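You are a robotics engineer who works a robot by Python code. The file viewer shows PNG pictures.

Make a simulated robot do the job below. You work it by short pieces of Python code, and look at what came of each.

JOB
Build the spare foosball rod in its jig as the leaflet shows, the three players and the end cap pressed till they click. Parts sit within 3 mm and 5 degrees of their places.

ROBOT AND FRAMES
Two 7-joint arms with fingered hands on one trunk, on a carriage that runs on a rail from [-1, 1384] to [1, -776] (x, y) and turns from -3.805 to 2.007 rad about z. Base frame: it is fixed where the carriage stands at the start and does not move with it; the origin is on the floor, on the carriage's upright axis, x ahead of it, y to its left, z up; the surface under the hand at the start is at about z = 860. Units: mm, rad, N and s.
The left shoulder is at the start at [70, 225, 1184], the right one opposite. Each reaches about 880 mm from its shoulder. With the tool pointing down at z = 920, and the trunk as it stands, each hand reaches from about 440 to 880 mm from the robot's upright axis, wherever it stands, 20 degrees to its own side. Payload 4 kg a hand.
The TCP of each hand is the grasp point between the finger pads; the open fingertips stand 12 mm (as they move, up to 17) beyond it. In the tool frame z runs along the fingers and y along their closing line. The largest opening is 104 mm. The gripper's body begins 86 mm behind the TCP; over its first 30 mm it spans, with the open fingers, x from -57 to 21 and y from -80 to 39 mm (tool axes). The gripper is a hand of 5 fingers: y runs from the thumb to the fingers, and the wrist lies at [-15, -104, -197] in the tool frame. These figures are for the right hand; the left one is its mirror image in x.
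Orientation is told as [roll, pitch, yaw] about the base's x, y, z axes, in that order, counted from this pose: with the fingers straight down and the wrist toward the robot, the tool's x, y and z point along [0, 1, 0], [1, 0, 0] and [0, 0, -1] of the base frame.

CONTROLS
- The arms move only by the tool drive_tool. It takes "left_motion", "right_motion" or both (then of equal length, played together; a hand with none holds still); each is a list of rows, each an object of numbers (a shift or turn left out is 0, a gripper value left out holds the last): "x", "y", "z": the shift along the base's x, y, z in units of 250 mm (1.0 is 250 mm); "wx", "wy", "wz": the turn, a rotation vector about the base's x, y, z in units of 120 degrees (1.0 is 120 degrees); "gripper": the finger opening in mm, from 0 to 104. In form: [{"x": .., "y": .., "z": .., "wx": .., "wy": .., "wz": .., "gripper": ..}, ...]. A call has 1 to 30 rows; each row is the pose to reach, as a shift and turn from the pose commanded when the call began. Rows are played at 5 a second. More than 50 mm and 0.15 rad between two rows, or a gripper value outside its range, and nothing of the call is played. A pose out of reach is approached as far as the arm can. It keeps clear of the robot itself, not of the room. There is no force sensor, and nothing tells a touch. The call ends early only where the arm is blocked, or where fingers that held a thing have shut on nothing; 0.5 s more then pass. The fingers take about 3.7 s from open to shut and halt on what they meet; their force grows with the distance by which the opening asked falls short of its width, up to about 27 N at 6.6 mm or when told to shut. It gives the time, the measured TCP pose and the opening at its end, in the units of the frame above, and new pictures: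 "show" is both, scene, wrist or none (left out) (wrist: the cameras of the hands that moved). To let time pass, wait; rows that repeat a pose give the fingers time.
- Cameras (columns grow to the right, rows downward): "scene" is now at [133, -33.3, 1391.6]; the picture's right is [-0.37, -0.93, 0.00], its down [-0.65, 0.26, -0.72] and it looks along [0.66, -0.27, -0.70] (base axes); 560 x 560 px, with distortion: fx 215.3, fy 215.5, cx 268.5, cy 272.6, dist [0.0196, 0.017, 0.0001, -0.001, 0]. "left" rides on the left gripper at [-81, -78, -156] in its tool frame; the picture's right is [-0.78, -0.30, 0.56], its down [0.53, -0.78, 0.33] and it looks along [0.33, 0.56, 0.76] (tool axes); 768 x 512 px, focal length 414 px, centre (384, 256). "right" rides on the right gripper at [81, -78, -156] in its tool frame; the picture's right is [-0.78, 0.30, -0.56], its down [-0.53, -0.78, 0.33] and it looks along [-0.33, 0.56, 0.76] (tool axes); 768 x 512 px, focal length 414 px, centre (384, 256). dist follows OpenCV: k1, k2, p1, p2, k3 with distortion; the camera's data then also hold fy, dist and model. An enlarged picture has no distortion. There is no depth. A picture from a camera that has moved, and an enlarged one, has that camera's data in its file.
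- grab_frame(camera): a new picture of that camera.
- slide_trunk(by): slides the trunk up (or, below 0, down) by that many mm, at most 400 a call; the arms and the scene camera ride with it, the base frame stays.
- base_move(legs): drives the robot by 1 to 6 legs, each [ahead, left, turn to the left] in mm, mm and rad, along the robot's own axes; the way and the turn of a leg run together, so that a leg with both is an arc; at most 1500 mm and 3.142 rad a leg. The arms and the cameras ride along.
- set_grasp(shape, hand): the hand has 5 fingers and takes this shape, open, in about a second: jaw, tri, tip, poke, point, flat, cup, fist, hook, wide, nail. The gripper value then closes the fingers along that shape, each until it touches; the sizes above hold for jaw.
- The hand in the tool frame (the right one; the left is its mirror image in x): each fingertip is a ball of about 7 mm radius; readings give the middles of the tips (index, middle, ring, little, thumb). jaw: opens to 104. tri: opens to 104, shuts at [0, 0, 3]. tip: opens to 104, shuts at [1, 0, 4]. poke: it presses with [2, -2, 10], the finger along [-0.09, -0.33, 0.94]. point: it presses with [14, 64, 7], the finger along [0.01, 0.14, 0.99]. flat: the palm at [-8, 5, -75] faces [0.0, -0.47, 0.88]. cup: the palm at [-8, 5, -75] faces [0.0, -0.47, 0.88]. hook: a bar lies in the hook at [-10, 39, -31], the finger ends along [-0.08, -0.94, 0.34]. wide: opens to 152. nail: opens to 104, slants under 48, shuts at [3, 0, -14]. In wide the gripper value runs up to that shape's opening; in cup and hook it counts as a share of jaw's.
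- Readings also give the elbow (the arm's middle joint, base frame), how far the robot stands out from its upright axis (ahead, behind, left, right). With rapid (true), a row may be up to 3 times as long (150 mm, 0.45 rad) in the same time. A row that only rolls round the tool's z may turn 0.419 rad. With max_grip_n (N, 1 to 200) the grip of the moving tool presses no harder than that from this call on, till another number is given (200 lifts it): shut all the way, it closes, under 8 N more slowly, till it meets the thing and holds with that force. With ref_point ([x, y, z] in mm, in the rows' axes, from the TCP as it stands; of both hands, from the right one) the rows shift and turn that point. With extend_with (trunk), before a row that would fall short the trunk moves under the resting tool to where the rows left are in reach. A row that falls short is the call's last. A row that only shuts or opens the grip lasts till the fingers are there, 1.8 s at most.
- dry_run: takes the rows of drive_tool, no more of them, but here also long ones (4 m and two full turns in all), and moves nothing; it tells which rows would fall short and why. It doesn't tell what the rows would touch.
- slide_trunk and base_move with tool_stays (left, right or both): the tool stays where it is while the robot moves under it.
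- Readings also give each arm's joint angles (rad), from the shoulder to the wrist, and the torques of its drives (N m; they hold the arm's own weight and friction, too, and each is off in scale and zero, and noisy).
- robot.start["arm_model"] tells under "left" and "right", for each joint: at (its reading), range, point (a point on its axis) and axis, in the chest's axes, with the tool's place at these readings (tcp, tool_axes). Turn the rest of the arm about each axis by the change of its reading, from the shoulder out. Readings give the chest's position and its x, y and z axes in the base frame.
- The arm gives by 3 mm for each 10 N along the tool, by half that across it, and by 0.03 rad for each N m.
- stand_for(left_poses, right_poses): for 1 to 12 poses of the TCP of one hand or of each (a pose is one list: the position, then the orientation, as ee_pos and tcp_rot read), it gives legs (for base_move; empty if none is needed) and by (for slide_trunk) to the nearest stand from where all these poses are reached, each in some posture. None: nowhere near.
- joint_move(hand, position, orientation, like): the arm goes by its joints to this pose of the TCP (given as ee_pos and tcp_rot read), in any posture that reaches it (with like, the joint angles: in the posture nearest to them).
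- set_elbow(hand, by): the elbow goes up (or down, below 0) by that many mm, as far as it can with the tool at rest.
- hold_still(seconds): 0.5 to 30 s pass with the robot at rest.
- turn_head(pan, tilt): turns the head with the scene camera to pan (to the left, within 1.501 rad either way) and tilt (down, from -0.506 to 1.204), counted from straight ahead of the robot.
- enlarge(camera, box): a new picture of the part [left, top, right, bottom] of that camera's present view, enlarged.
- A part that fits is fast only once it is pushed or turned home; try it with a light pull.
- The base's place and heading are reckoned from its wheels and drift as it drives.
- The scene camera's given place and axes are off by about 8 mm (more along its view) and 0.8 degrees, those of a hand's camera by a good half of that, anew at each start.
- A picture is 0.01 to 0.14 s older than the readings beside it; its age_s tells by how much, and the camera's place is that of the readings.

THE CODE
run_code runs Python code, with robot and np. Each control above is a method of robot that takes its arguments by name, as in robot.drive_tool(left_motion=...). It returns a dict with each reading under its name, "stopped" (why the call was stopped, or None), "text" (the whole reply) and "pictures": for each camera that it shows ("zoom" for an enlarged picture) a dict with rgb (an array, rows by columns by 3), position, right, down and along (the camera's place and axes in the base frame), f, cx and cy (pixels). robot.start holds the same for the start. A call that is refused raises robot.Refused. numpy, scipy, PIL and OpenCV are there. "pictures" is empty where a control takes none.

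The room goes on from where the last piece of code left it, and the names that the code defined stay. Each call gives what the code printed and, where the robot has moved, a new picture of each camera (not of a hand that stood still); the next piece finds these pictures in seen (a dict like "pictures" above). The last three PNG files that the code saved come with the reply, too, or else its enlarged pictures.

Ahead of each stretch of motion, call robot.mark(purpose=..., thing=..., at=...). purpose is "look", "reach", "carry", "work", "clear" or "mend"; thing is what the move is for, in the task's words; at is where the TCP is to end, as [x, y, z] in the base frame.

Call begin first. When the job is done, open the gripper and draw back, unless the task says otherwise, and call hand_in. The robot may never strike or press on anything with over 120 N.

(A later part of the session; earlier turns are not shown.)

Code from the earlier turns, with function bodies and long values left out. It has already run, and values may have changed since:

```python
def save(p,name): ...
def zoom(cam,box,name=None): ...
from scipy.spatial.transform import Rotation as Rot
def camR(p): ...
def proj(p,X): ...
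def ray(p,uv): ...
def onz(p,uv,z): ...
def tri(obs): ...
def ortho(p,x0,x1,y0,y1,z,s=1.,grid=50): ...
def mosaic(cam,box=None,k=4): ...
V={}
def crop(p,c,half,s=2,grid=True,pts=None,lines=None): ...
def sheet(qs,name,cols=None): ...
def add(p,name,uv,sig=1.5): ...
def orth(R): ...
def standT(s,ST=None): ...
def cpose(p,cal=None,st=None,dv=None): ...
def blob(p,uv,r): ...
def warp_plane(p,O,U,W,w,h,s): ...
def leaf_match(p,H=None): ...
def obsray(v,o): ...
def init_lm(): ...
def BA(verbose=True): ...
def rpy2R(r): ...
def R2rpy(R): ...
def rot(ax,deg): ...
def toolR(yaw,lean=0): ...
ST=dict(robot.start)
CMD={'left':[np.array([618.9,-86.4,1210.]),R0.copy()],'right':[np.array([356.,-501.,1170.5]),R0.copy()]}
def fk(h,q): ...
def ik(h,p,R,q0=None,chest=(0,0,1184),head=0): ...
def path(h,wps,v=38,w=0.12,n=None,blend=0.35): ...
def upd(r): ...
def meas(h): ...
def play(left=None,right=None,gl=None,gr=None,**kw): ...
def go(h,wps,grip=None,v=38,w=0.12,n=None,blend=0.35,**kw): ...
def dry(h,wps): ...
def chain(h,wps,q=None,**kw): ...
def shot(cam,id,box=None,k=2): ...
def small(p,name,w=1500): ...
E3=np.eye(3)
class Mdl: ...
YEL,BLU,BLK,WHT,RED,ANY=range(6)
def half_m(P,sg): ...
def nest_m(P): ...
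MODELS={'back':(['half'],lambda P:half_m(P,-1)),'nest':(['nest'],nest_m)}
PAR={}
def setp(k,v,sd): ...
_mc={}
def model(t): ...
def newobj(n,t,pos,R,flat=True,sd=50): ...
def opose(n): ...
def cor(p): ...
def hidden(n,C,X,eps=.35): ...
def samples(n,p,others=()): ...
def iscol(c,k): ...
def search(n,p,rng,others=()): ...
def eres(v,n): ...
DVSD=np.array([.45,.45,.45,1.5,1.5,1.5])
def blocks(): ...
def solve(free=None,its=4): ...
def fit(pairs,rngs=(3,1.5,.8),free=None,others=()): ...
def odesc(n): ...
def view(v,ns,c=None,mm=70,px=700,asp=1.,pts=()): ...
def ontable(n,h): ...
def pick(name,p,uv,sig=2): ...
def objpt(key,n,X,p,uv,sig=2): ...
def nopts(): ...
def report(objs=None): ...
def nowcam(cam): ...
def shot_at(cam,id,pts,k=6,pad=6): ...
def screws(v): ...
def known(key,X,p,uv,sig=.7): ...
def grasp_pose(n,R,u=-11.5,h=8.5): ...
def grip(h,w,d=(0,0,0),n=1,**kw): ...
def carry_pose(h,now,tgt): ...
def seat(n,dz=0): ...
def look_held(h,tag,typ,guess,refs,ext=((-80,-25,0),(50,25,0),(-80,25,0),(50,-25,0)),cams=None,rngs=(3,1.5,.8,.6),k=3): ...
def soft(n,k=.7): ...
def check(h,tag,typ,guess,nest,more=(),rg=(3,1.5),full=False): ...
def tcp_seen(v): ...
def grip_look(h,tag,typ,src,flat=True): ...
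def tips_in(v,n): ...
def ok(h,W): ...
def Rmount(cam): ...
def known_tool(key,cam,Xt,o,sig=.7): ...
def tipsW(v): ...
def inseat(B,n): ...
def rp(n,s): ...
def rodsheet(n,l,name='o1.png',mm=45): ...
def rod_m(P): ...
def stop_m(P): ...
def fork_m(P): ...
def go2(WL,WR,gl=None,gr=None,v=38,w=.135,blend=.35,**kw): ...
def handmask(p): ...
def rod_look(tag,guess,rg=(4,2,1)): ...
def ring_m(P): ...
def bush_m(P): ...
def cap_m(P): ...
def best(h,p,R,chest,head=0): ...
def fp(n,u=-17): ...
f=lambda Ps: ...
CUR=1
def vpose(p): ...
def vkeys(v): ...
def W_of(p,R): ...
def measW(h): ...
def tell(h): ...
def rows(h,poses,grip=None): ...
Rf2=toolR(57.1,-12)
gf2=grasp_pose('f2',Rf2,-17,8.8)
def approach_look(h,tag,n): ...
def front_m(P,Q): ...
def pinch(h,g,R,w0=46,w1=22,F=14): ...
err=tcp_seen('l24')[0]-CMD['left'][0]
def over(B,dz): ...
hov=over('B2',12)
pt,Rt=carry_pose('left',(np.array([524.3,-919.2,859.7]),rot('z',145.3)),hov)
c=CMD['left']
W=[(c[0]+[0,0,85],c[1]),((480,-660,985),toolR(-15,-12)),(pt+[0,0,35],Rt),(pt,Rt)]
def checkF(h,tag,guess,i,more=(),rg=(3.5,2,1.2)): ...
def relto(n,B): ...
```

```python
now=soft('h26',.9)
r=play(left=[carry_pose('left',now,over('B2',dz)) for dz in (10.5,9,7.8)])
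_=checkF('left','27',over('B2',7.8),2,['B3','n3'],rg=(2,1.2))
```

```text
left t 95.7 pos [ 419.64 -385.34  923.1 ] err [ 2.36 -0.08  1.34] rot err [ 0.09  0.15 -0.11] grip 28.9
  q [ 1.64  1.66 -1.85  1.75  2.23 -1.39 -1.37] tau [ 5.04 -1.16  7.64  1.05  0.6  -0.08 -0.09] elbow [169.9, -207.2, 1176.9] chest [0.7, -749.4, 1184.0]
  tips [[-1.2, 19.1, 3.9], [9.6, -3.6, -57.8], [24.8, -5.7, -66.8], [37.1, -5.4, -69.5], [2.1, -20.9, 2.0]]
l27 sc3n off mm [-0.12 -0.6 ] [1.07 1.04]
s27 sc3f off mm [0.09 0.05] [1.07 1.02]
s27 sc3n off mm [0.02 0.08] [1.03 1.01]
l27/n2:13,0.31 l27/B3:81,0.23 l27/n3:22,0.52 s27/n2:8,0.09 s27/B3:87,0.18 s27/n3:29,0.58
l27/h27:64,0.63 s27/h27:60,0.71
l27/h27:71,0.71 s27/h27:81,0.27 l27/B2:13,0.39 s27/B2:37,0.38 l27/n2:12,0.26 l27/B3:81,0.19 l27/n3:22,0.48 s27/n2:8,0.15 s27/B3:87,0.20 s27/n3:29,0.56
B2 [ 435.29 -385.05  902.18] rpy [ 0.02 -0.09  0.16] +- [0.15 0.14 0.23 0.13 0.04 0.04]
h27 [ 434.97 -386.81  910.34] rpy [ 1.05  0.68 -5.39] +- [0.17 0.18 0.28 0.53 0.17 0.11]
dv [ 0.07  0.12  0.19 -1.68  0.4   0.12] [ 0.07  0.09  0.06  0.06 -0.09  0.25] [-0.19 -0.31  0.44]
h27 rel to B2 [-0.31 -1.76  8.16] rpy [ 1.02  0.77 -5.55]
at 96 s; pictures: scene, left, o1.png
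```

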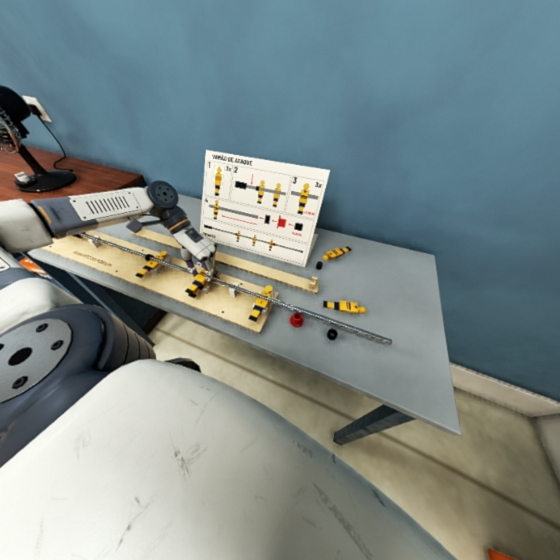

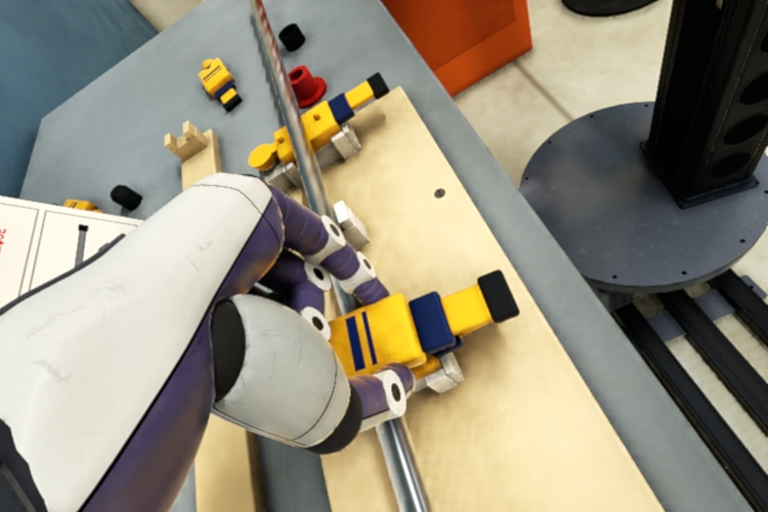

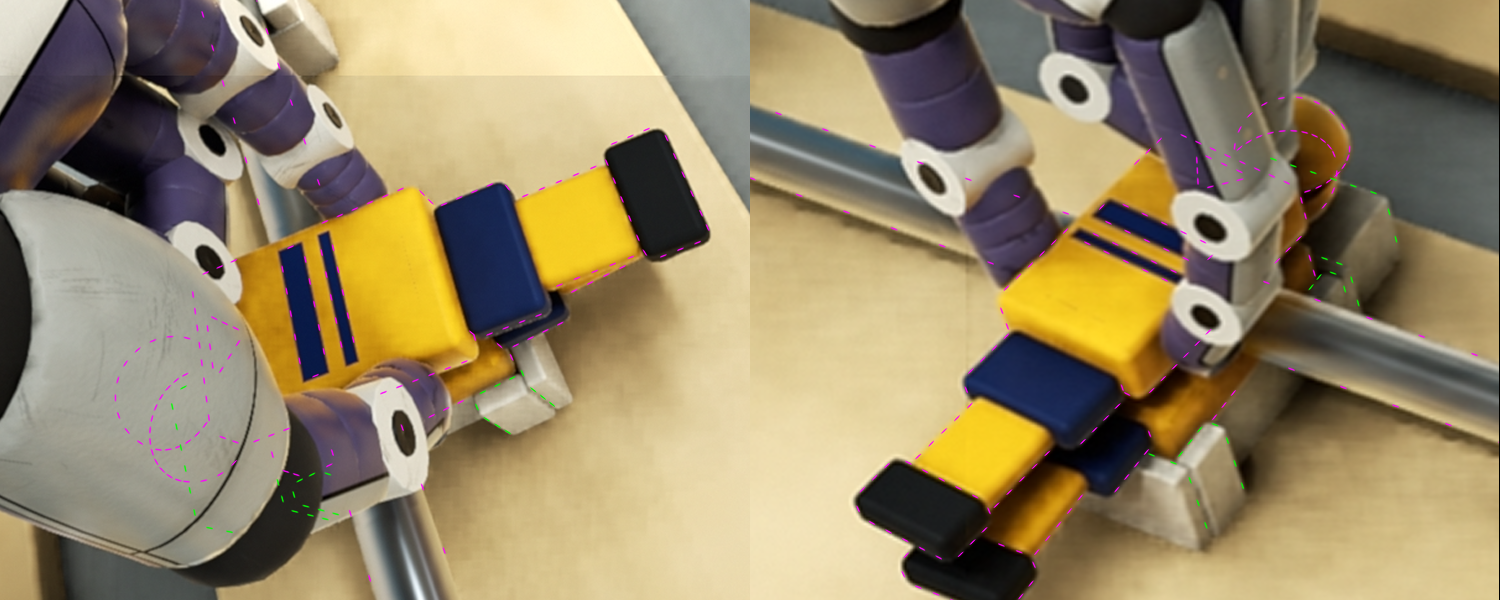

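```python
now=soft('h27',.8)
tg=over('B2',7.3); ps=path('left',[carry_pose('left',now,tg)],n=4)
r=play(left=ps)
_=checkF('left','28',tg,2,['B3','n3'],rg=(3,2,1.2))
```

```text
left t 96.9 pos [ 418.65 -384.83  920.6 ] err [ 1.25  0.22 -0.08] rot err [ 0.01 -0.04 -0.13] grip 28.8
  q [ 1.64  1.71 -1.85  1.78  2.24 -1.32 -1.33] tau [ 5.3  -0.14  8.22  1.58  0.52 -0.05 -0.01] elbow [151.3, -204.6, 1177.8] chest [0.9, -749.3, 1184.0]
  tips [[0.1, 20.0, 3.2], [9.6, -3.6, -57.8], [24.8, -5.7, -66.8], [37.1, -5.4, -69.5], [0.2, -21.7, 3.0]]
l28 sc3n off mm [0.1 1.2] [1.07 1.03]
s28 sc3f off mm [ 0.13 -0.03] [1.07 1.01]
s28 sc3n off mm [0.06 0.  ] [1.03 1.02]
l28/n2:12,0.43 l28/B3:83,0.21 l28/n3:17,0.21 s28/n2:9,0.11 s28/B3:85,0.19 s28/n3:29,0.53
l28/h28:70,0.43 s28/h28:80,0.32
l28/h28:70,0.41 s28/h28:80,0.22 l28/B2:17,0.27 s28/B2:34,0.28 l28/n2:11,0.26 l28/B3:83,0.22 l28/n3:17,0.20 s28/n2:9,0.22 s28/B3:86,0.20 s28/n3:29,0.52
B2 [ 435.3  -385.05  902.17] rpy [ 0.03 -0.09  0.15] +- [0.15 0.14 0.23 0.13 0.04 0.04]
h28 [ 434.54 -384.17  908.71] rpy [-1.97 -0.43  3.28] +- [0.17 0.17 0.28 0.51 0.17 0.1 ]
dv [-0.11 -0.44 -0.23  1.65 -0.27 -0.22] [ 0.06 -0.03 -0.09 -0.14 -0.16 -0.22] [-0.25 -0.42  0.46]
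h28 rel to B2 [-0.75  0.88  6.54] rpy [-1.99 -0.34  3.13]
at 97 s; pictures: scene, left, o1.png
```

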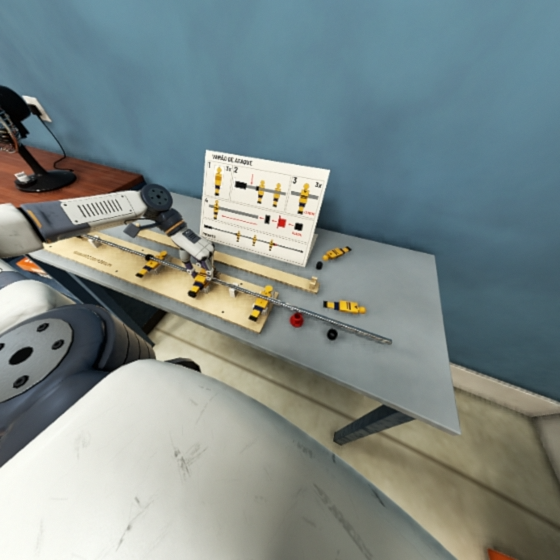

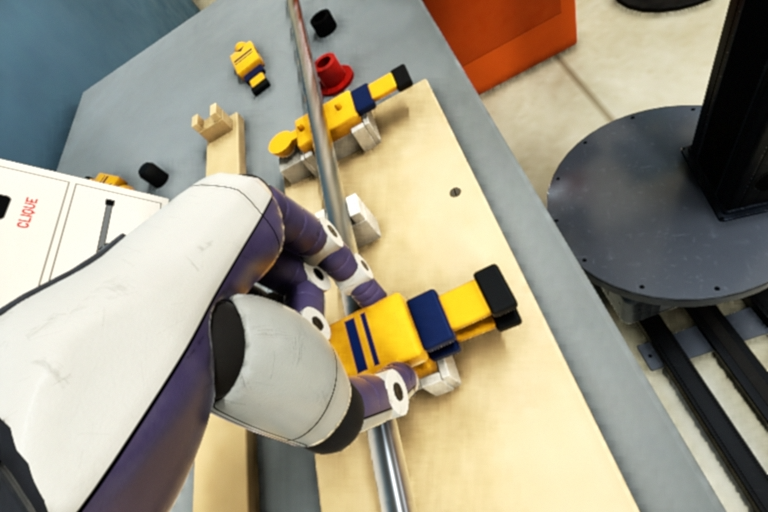

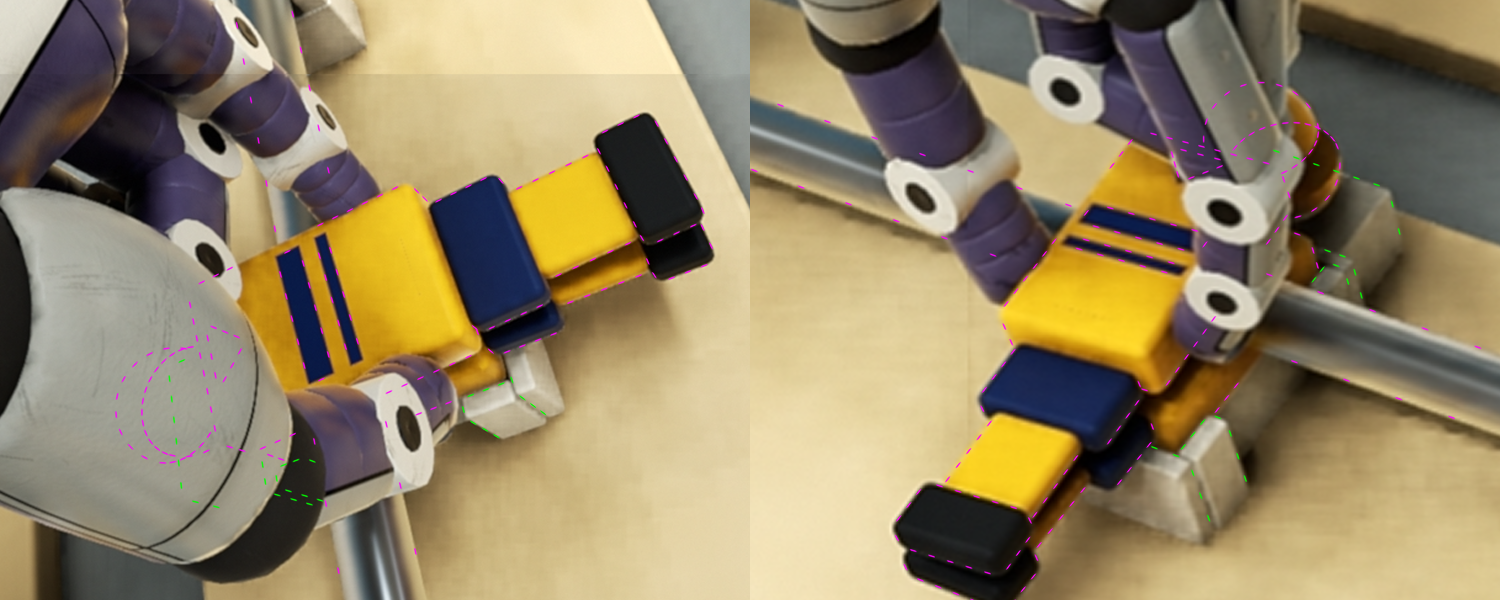

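```python
def pegpts(B): 
    t,R=opose(B); return [np.r_[t+R@[u,0,z],.25] for u in(13.5,-19.5) for z in(0,2,4,6,8)]
_=sheet([view(v,[],opose(B)[0]+opose(B)[1]@[-3,0,3],28,500,pts=pegpts(B)) for v,B in(('r8','b2'),('r14','b3'),('r16','B2'),('l1','b2'),('l26','B3'),('r21','B2'))],'o1.png',3)
for v,n in(('l25','g25'),('l26','h26'),('l27','h27'),('l28','h28')):
    p,R=tcp_seen(v); t,Ro=opose(n); print(v,'tcp-cmd',p-V[v]['cmd'][0],'part in tool',(t-p)@R,Rot.from_matrix(toolR(-90,-12)@R.T@Ro).as_euler('xyz',degrees=True),tips_in(v,n).tolist().__repr__()[:0],tips_in(v,n).ravel())
```

```text
l25 tcp-cmd [1.63 0.5  0.61] part in tool [18.72 -1.03  9.38] [-0.04  0.33  0.23]  [-18.55 -22.46   9.6  -17.24  19.34   9.69]
l26 tcp-cmd [ 2.28  0.06 -0.02] part in tool [17.66 -0.7   8.55] [1.33 1.   0.94]  [-17.72 -21.83   8.51 -15.3   21.08   9.53]
l27 tcp-cmd [ 2.2  -0.38  0.56] part in tool [17.55  0.84  8.68] [ 1.55  1.33 -4.87]  [-15.93 -19.44   8.73 -15.74  20.74   8.82]
l28 tcp-cmd [ 1.59 -0.54 -0.69] part in tool [17.4  -0.57  8.24] [ 0.2   1.12 -1.46]  [-15.51 -20.94   8.29 -16.44  20.75   8.31]
at 97 s; pictures: o1.png
```

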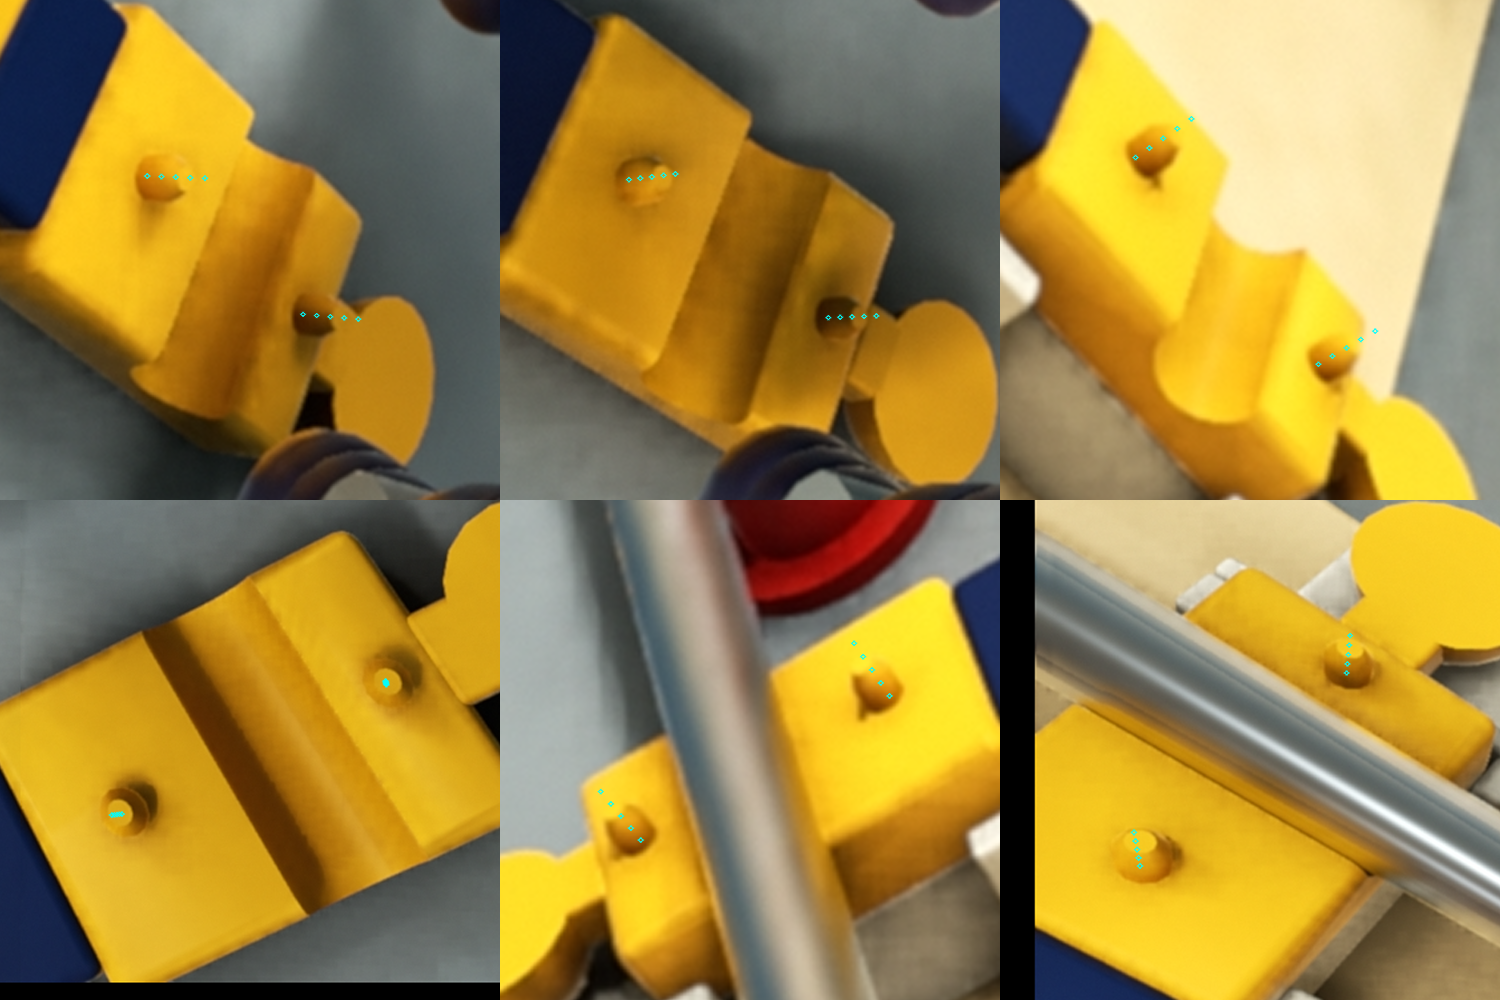

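```python
now=soft('h28',.8)
r=play(left=[carry_pose('left',now,over('B2',dz)) for dz in (6.3,5.6,4.5,3.2,2.2)])
_=checkF('left','29',over('B2',2.5),2,['B3','n3'],rg=(2.5,1.5,1))
```

```text
left t 98.0 pos [ 418.68 -385.33  918.3 ] err [ 0.45 -0.    1.83] rot err [-0.09  0.09 -0.17] grip 28.8
  q [ 1.63  1.68 -1.85  1.77  2.21 -1.35 -1.34] tau [ 4.65 -0.84  7.42  1.17  0.58 -0.08 -0.08] elbow [163.6, -206.9, 1179.2] chest [0.8, -749.4, 1184.0]
  tips [[0.1, 20.0, 3.2], [9.6, -3.6, -57.8], [24.8, -5.7, -66.8], [37.1, -5.4, -69.5], [0.2, -21.7, 3.0]]
l29 sc3n off mm [-0.95 -0.32] [1.06 1.04]
s29 sc3f off mm [ 0.06 -0.02] [1.07 1.  ]
s29 sc3n off mm [-0.08  0.06] [1.03 1.01]
l29/n2:12,0.41 l29/B3:83,0.26 l29/n3:18,0.40 s29/n2:7,0.15 s29/B3:86,0.16 s29/n3:28,0.54
l29/h29:70,0.34 s29/h29:82,0.21
l29/h29:70,0.38 s29/h29:82,0.24 l29/B2:15,0.44 s29/B2:34,0.22 l29/n2:13,0.50 l29/B3:84,0.23 l29/n3:17,0.36 s29/n2:7,0.14 s29/B3:86,0.17 s29/n3:29,0.51
B2 [ 435.3  -385.05  902.17] rpy [ 0.03 -0.09  0.15] +- [0.15 0.14 0.23 0.13 0.04 0.04]
h29 [ 434.68 -385.14  906.23] rpy [-0.13 -0.31  0.1 ] +- [0.17 0.17 0.28 0.51 0.16 0.1 ]
dv [ 0.41  0.14 -0.49 -1.1   0.89  0.64] [ 0.05  0.    0.01 -0.08  0.02 -0.01] [-0.33 -0.3   0.52]
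h29 rel to B2 [-0.62 -0.09  4.06] rpy [-0.16 -0.22 -0.05]
at 98 s; pictures: scene, left, o1.png
```

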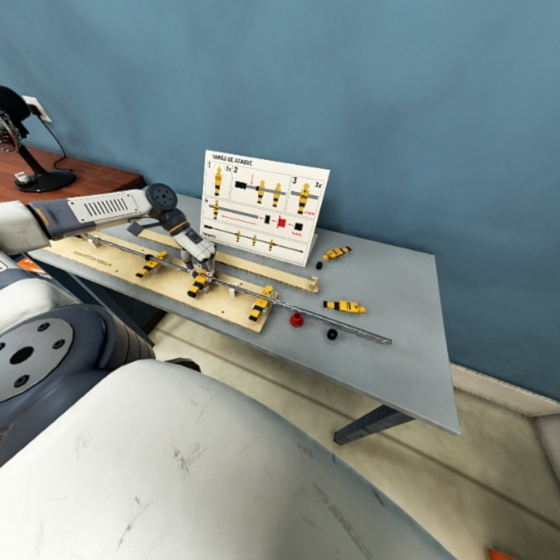

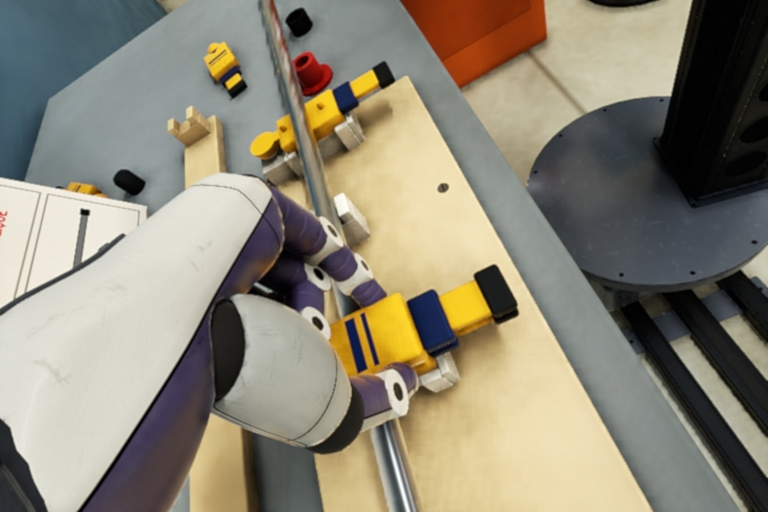

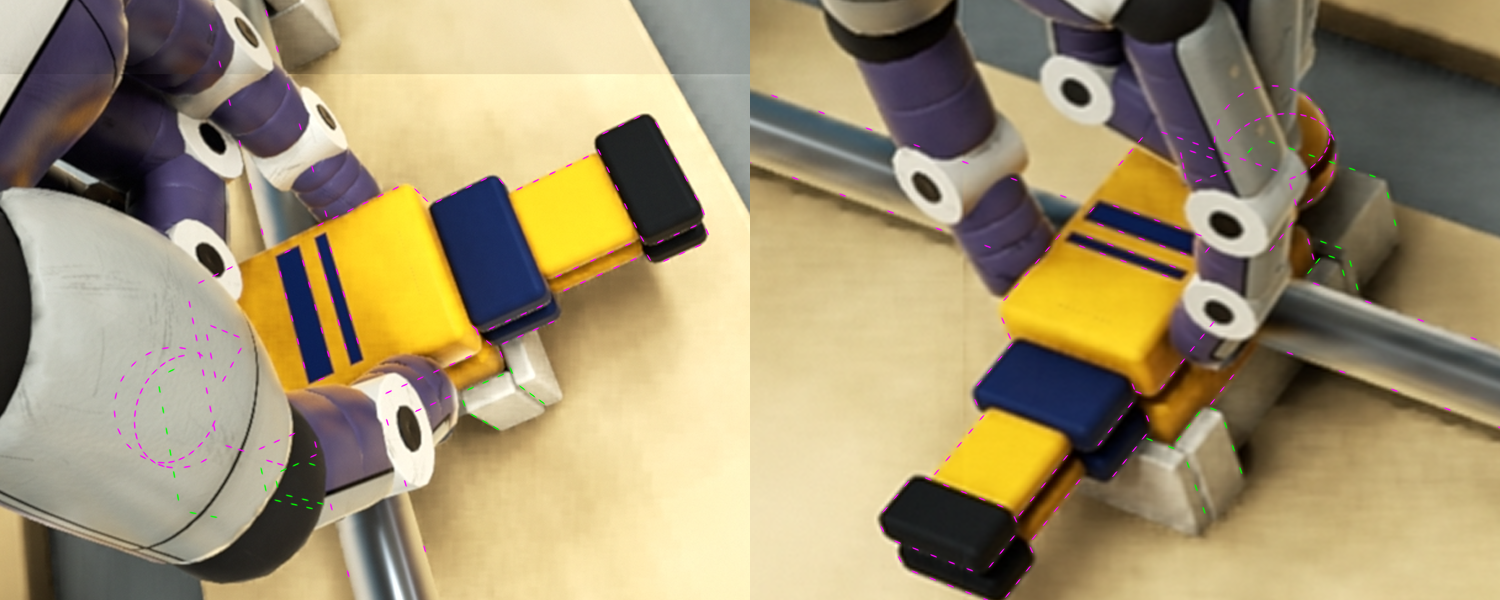

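```python
c=CMD['left']
r=play(left=[(c[0]+np.array(d),c[1]) for d in((.6,0,-.5),(.7,0,-1.5),(.6,0,-2.6))])
_=checkF('left','30',over('B2',2.2),2,['B3','n3'],rg=(2,1.5,1))
```

```text
left t 98.9 pos [ 419.58 -384.98  915.  ] err [0.75 0.34 1.13] rot err [-0.09  0.03 -0.17] grip 28.7
  q [ 1.62  1.67 -1.85  1.76  2.22 -1.35 -1.35] tau [ 4.49 -0.65  7.11  1.48  0.33 -0.03  0.03] elbow [164.9, -208.0, 1179.7] chest [0.5, -749.6, 1184.0]
  tips [[0.1, 20.0, 3.2], [9.6, -3.6, -57.8], [24.8, -5.7, -66.8], [37.1, -5.4, -69.5], [0.2, -21.7, 3.0]]
l30 sc3n off mm [-0.06  0.08] [1.07 1.03]
s30 sc3f off mm [0.15 0.08] [1.07 1.  ]
s30 sc3n off mm [0.06 0.13] [1.03 1.03]
l30/n2:15,0.30 l30/B3:84,0.24 l30/n3:18,0.26 s30/n2:8,0.11 s30/B3:86,0.18 s30/n3:29,0.54
l30/h30:71,0.29 s30/h30:80,0.71
l30/h30:71,0.29 s30/h30:81,0.55 l30/B2:14,0.39 s30/B2:34,0.30 l30/n2:14,0.31 l30/B3:84,0.22 l30/n3:19,0.26 s30/n2:8,0.18 s30/B3:87,0.20 s30/n3:29,0.55
B2 [ 435.31 -385.04  902.17] rpy [ 0.03 -0.09  0.17] +- [0.15 0.14 0.23 0.12 0.04 0.04]
h30 [ 435.26 -384.72  903.84] rpy [-2.16 -0.56  0.83] +- [0.17 0.17 0.28 0.57 0.17 0.1 ]
dv [ 0.11  0.08 -0.41  0.2  -0.37 -0.22] [-0.1  -0.06 -0.01 -0.15  0.14  0.12] [-0.34 -0.26  0.58]
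h30 rel to B2 [-0.04  0.32  1.67] rpy [-2.2  -0.47  0.66]
at 99 s; pictures: scene, o1.png
```

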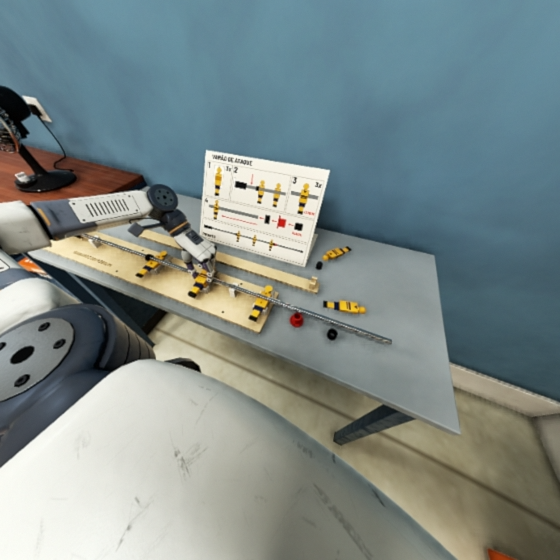

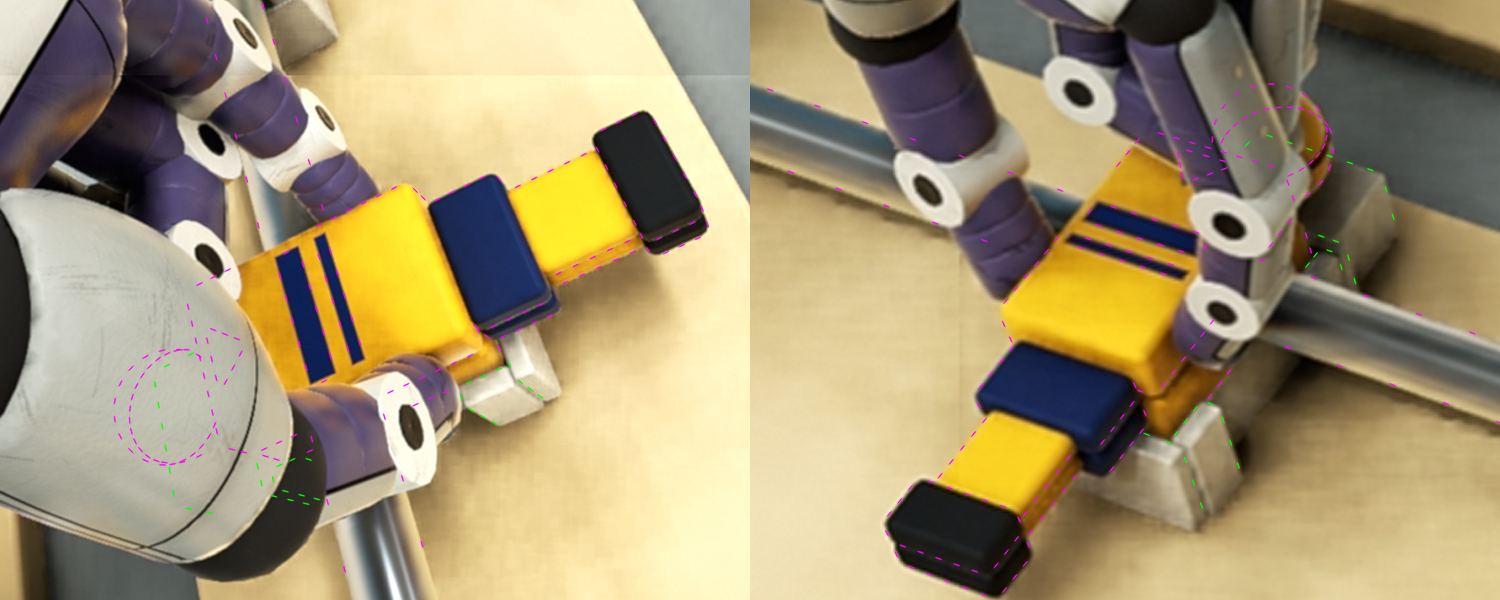

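```python
tB=opose('B2')[0]; Rp=toolR(-90,0); top=tB[2]+12.4
pp=np.array([tB[0]-3-1.3,tB[1],top+11+10])
robot.mark(purpose='work',thing='front half of the second player',at=[pp[0],pp[1],top+11])
grip('left',42); c=CMD['left']
ps=path('left',[(c[0]+[0,0,20],c[1]),(pp,Rp)],v=12,blend=.25)
r=play(left=ps+[ps[-1]],gl=[42]*len(ps)+[0],max_grip_n=200)
_=checkF('left','31',over('B2',1.5),2,['B3','n3'],rg=(2,1.5,1)); print(tips_in('l31','h31'))
```

```text
left t 100.3 pos [ 420.75 -384.81  913.8 ] err [ 1.93  0.51 -0.07] rot err [-0.09  0.03 -0.16] grip 42.5
  q [ 1.62  1.67 -1.85  1.76  2.22 -1.35 -1.35] tau [ 5.36 -0.18  7.91  1.38  0.54 -0.12 -0.02] elbow [164.9, -208.0, 1179.7] chest [0.7, -749.4, 1184.0]
  tips [[0.5, 27.7, 3.6], [8.9, -4.5, -48.7], [25.0, -6.5, -58.0], [37.8, -8.5, -63.9], [-0.4, -28.6, 3.3]]
left t 104.0 pos [ 432.75 -383.41  935.6 ] err [1.75 1.63 0.03] rot err [-0.17 -0.23  0.02] grip 0.0
  q [ 1.65  1.75 -1.79  1.85  2.16 -1.28 -1.41] tau [ 4.11 -0.77  8.05  1.42  0.5  -0.01 -0.01] elbow [139.0, -201.8, 1176.0] chest [0.7, -749.4, 1184.0]
  tips [[-2.3, 2.8, 4.1], [9.5, -2.9, -48.4], [24.8, -7.0, -56.0], [36.4, -7.8, -62.8], [-0.7, -5.9, 2.9]]
l31 sc3n off mm [0.12 0.37] [1.07 1.02]
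s31 sc3f off mm [0.02 0.07] [1.07 1.  ]
s31 sc3n off mm [0.01 0.08] [1.02 1.02]
l31/n2:23,0.28 l31/B3:82,0.24 l31/n3:18,0.30 s31/n2:12,0.13 s31/B3:87,0.18 s31/n3:30,0.53
l31/h31:82,0.49 s31/h31:96,0.29
l31/h31:83,0.44 s31/h31:96,0.25 l31/B2:23,0.74 s31/B2:46,0.42 l31/n2:22,0.44 l31/B3:83,0.24 l31/n3:18,0.30 s31/n2:13,0.18 s31/B3:87,0.18 s31/n3:30,0.55
B2 [ 435.3  -385.02  902.17] rpy [ 0.02 -0.08  0.19] +- [0.15 0.14 0.23 0.12 0.04 0.04]
h31 [ 435.32 -384.71  904.03] rpy [-0.09 -0.27  0.46] +- [0.17 0.16 0.26 0.43 0.12 0.07]
dv [-0.08  0.06  0.02  1.32 -0.2   0.45] [-0.04 -0.   -0.01 -0.01  0.11  0.11] [-0.36 -0.21  0.46]
h31 rel to B2 [0.02 0.31 1.86] rpy [-0.12 -0.18  0.27]
[[-4.84 -2.81 27.25]
 [-3.17  5.88 28.44]]
at 104 s; pictures: scene, left, o1.png
```

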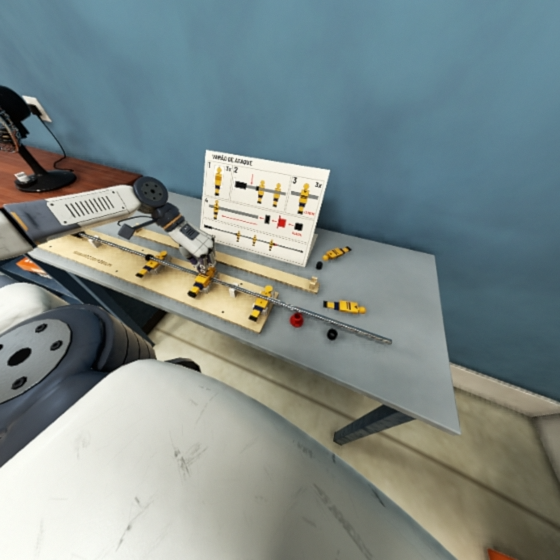

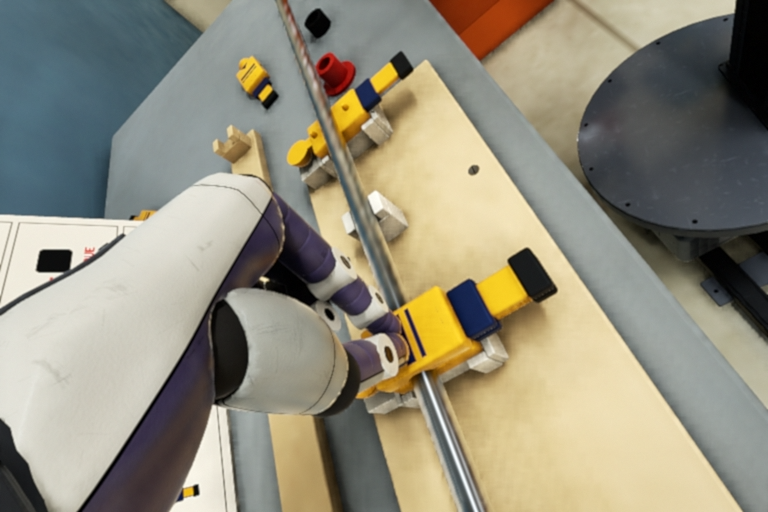

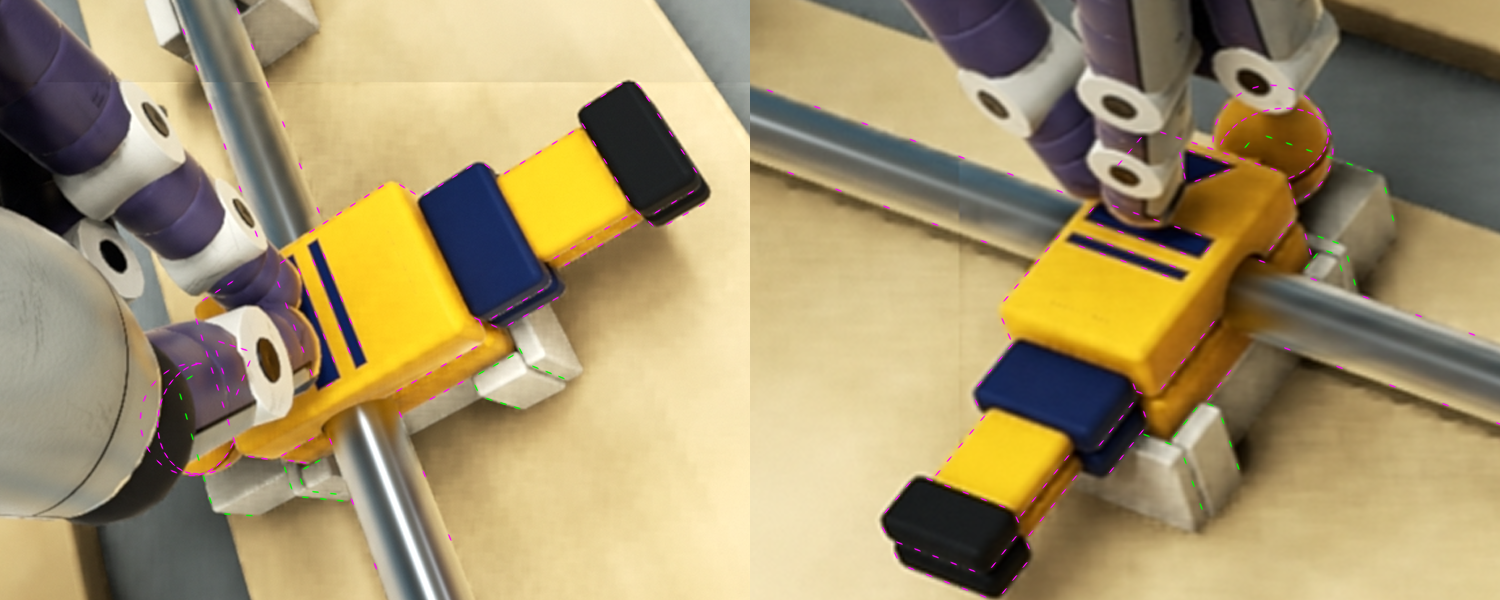

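```python
def force(h,tau0):
    q=np.array(ST[h+'_joint angles']); J=np.array([(fk(h,q+1e-4*np.eye(7)[i])[0]-fk(h,q)[0])/1e-4 for i in range(7)])/1000
    F=np.linalg.lstsq(J,np.array(ST[h+'_joint torques'])-tau0,rcond=None)[0]; return np.array(ST['chest axes']).T@F
tau0=np.array(ST['left_joint torques']); c=[a.copy() for a in CMD['left']]
r=play(left=[(c[0]+np.array([.8,-1.5,-d]),c[1]) for d in(4,8,11.5,15,18,21)])
print('force',force('left',tau0))
_=checkF('left','32',over('B2',.8),2,['B3','n3'],rg=(2,1.5,1)); print(tips_in('l32','h32'))
```

```text
left t 105.5 pos [ 430.57 -386.41  927.5 ] err [-1.23  0.13 12.93] rot err [ 0.   -0.63  0.36] grip 0.0
  q [ 1.63  1.74 -1.81  1.85  2.16 -1.24 -1.42] tau [-3.05 -3.05 -1.63  1.22 -0.85  0.71 -0.65] elbow [140.0, -206.0, 1180.0] chest [-2.4, -750.4, 1184.9]
  tips [[-2.2, 0.6, 3.4], [9.5, -2.0, -57.5], [24.6, -5.1, -63.8], [36.1, -5.8, -69.6], [1.7, -6.4, 2.3]]
force [  4.04  -6.47 -31.71]
l32 sc3n off mm [-0.42  0.14] [1.08 1.03]
s32 sc3f off mm [0.02 0.06] [1.07 1.02]
s32 sc3n off mm [-0.06  0.12] [1.06 1.02]
l32/n2:24,0.31 l32/B3:80,0.23 l32/n3:20,0.15 s32/n2:12,0.34 s32/B3:85,0.16 s32/n3:29,0.55
l32/h32:72,0.54 s32/h32:89,0.61
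l32/h32:73,0.55 s32/h32:87,0.38 l32/B2:26,0.68 s32/B2:37,0.47 l32/n2:24,0.46 l32/B3:80,0.21 l32/n3:20,0.20 s32/n2:14,0.44 s32/B3:84,0.19 s32/n3:29,0.63
B2 [ 435.31 -385.05  902.17] rpy [ 0.02 -0.09  0.18] +- [0.15 0.14 0.23 0.12 0.04 0.04]
h32 [ 435.54 -385.57  902.56] rpy [-0.94  0.24 -0.16] +- [0.17 0.16 0.27 0.5  0.14 0.09]
dv [0.47 0.14 0.05 0.63 0.07 0.12] [ 0.37 -0.03 -0.57  0.06 -0.58 -0.14] [-0.39 -0.18  0.45]
h32 rel to B2 [ 0.23 -0.52  0.39] rpy [-0.97  0.32 -0.34]
[[-5.96 -2.31 20.54]
 [-2.12  4.69 21.79]]
at 106 s; pictures: scene, left, o1.png
```

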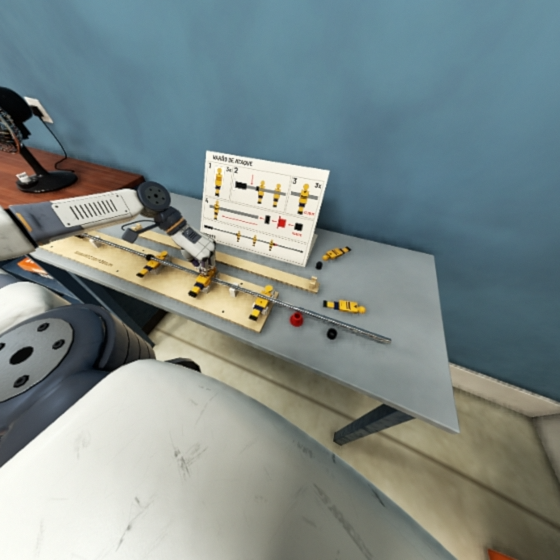

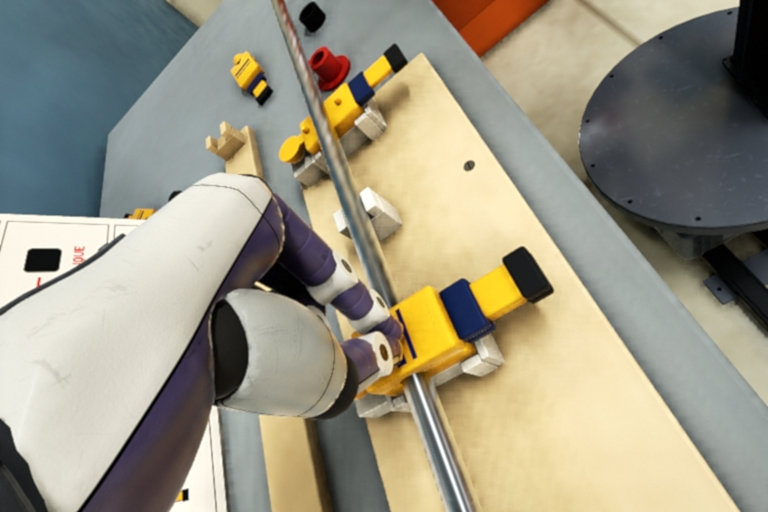

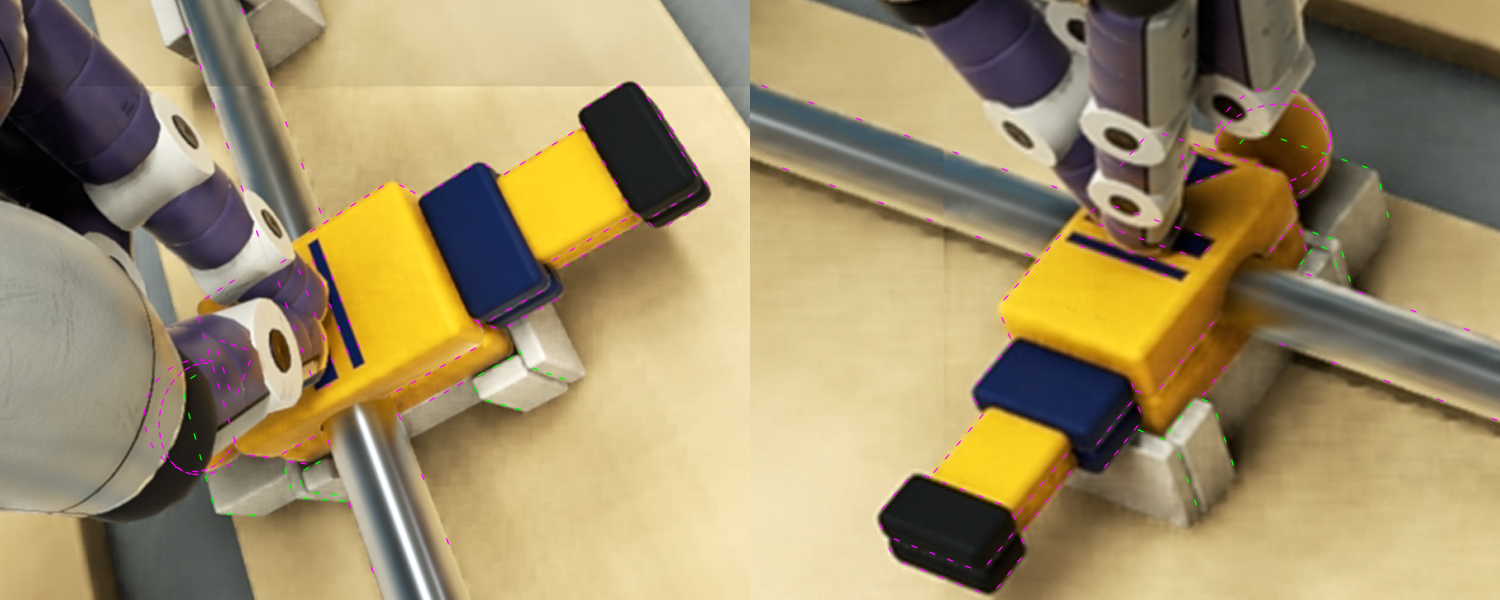

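```python
r=play(left=[(c[0]+np.array([.8,-1.5,-d]),c[1]) for d in(23,25,25,19,12,5,2)],gl=[0,0,0,0,0,0,0])
_=checkF('left','33',over('B2',.4),2,['B3','n3'],rg=(2,1.5,1)); print(tips_in('l33','h33'))
_=sheet([view(v,[],opose('B2')[0]+[-25,-10,0],55,750,.8) for v in('s31','s33')],'o2.png')
```

```text
left t 107.4 pos [ 433.95 -386.89  933.4 ] err [ 2.14 -0.35 -0.17] rot err [-0.23 -0.29  0.13] grip 0.0
  q [ 1.68  1.75 -1.82  1.86  2.15 -1.27 -1.4 ] tau [ 4.32 -0.87  7.8   1.28  0.52  0.02 -0.06] elbow [137.5, -204.2, 1173.9] chest [1.4, -748.8, 1182.0]
  tips [[-3.9, -7.3, -0.3], [8.9, -3.0, -55.7], [25.2, -6.4, -62.1], [35.4, -7.1, -68.9], [7.4, 3.8, -0.8]]
l33 sc3n off mm [ 1.57 -0.1 ] [1.07 1.04]
s33 sc3f off mm [-0.01  0.13] [1.06 1.01]
s33 sc3n off mm [-0.05  0.08] [1.04 1.01]
l33/n2:25,0.26 l33/B3:78,0.18 l33/n3:21,0.34 s33/n2:11,0.25 s33/B3:85,0.21 s33/n3:30,0.53
l33/h33:88,0.59 s33/h33:96,0.53
l33/h33:87,0.53 s33/h33:97,0.27 l33/B2:32,0.77 s33/B2:37,0.54 l33/n2:24,0.44 l33/B3:79,0.18 l33/n3:21,0.22 s33/n2:12,0.37 s33/B3:84,0.25 s33/n3:32,0.57
B2 [ 435.34 -385.07  902.14] rpy [ 0.03 -0.08  0.17] +- [0.15 0.14 0.23 0.12 0.04 0.04]
h33 [ 435.64 -385.34  902.69] rpy [0.17 0.11 0.11] +- [0.17 0.15 0.26 0.42 0.13 0.08]
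dv [-0.44  0.23  0.17  0.29 -2.1  -1.78] [ 0.34  0.01 -0.76  0.07 -0.68 -0.52] [-0.28 -0.24  0.54]
h33 rel to B2 [ 0.3  -0.27  0.55] rpy [ 0.14  0.19 -0.06]
[[-6.28  4.85 30.61]
 [ 5.02 -6.25 31.27]]
at 111 s; pictures: scene, left, o1.png, o2.png
```

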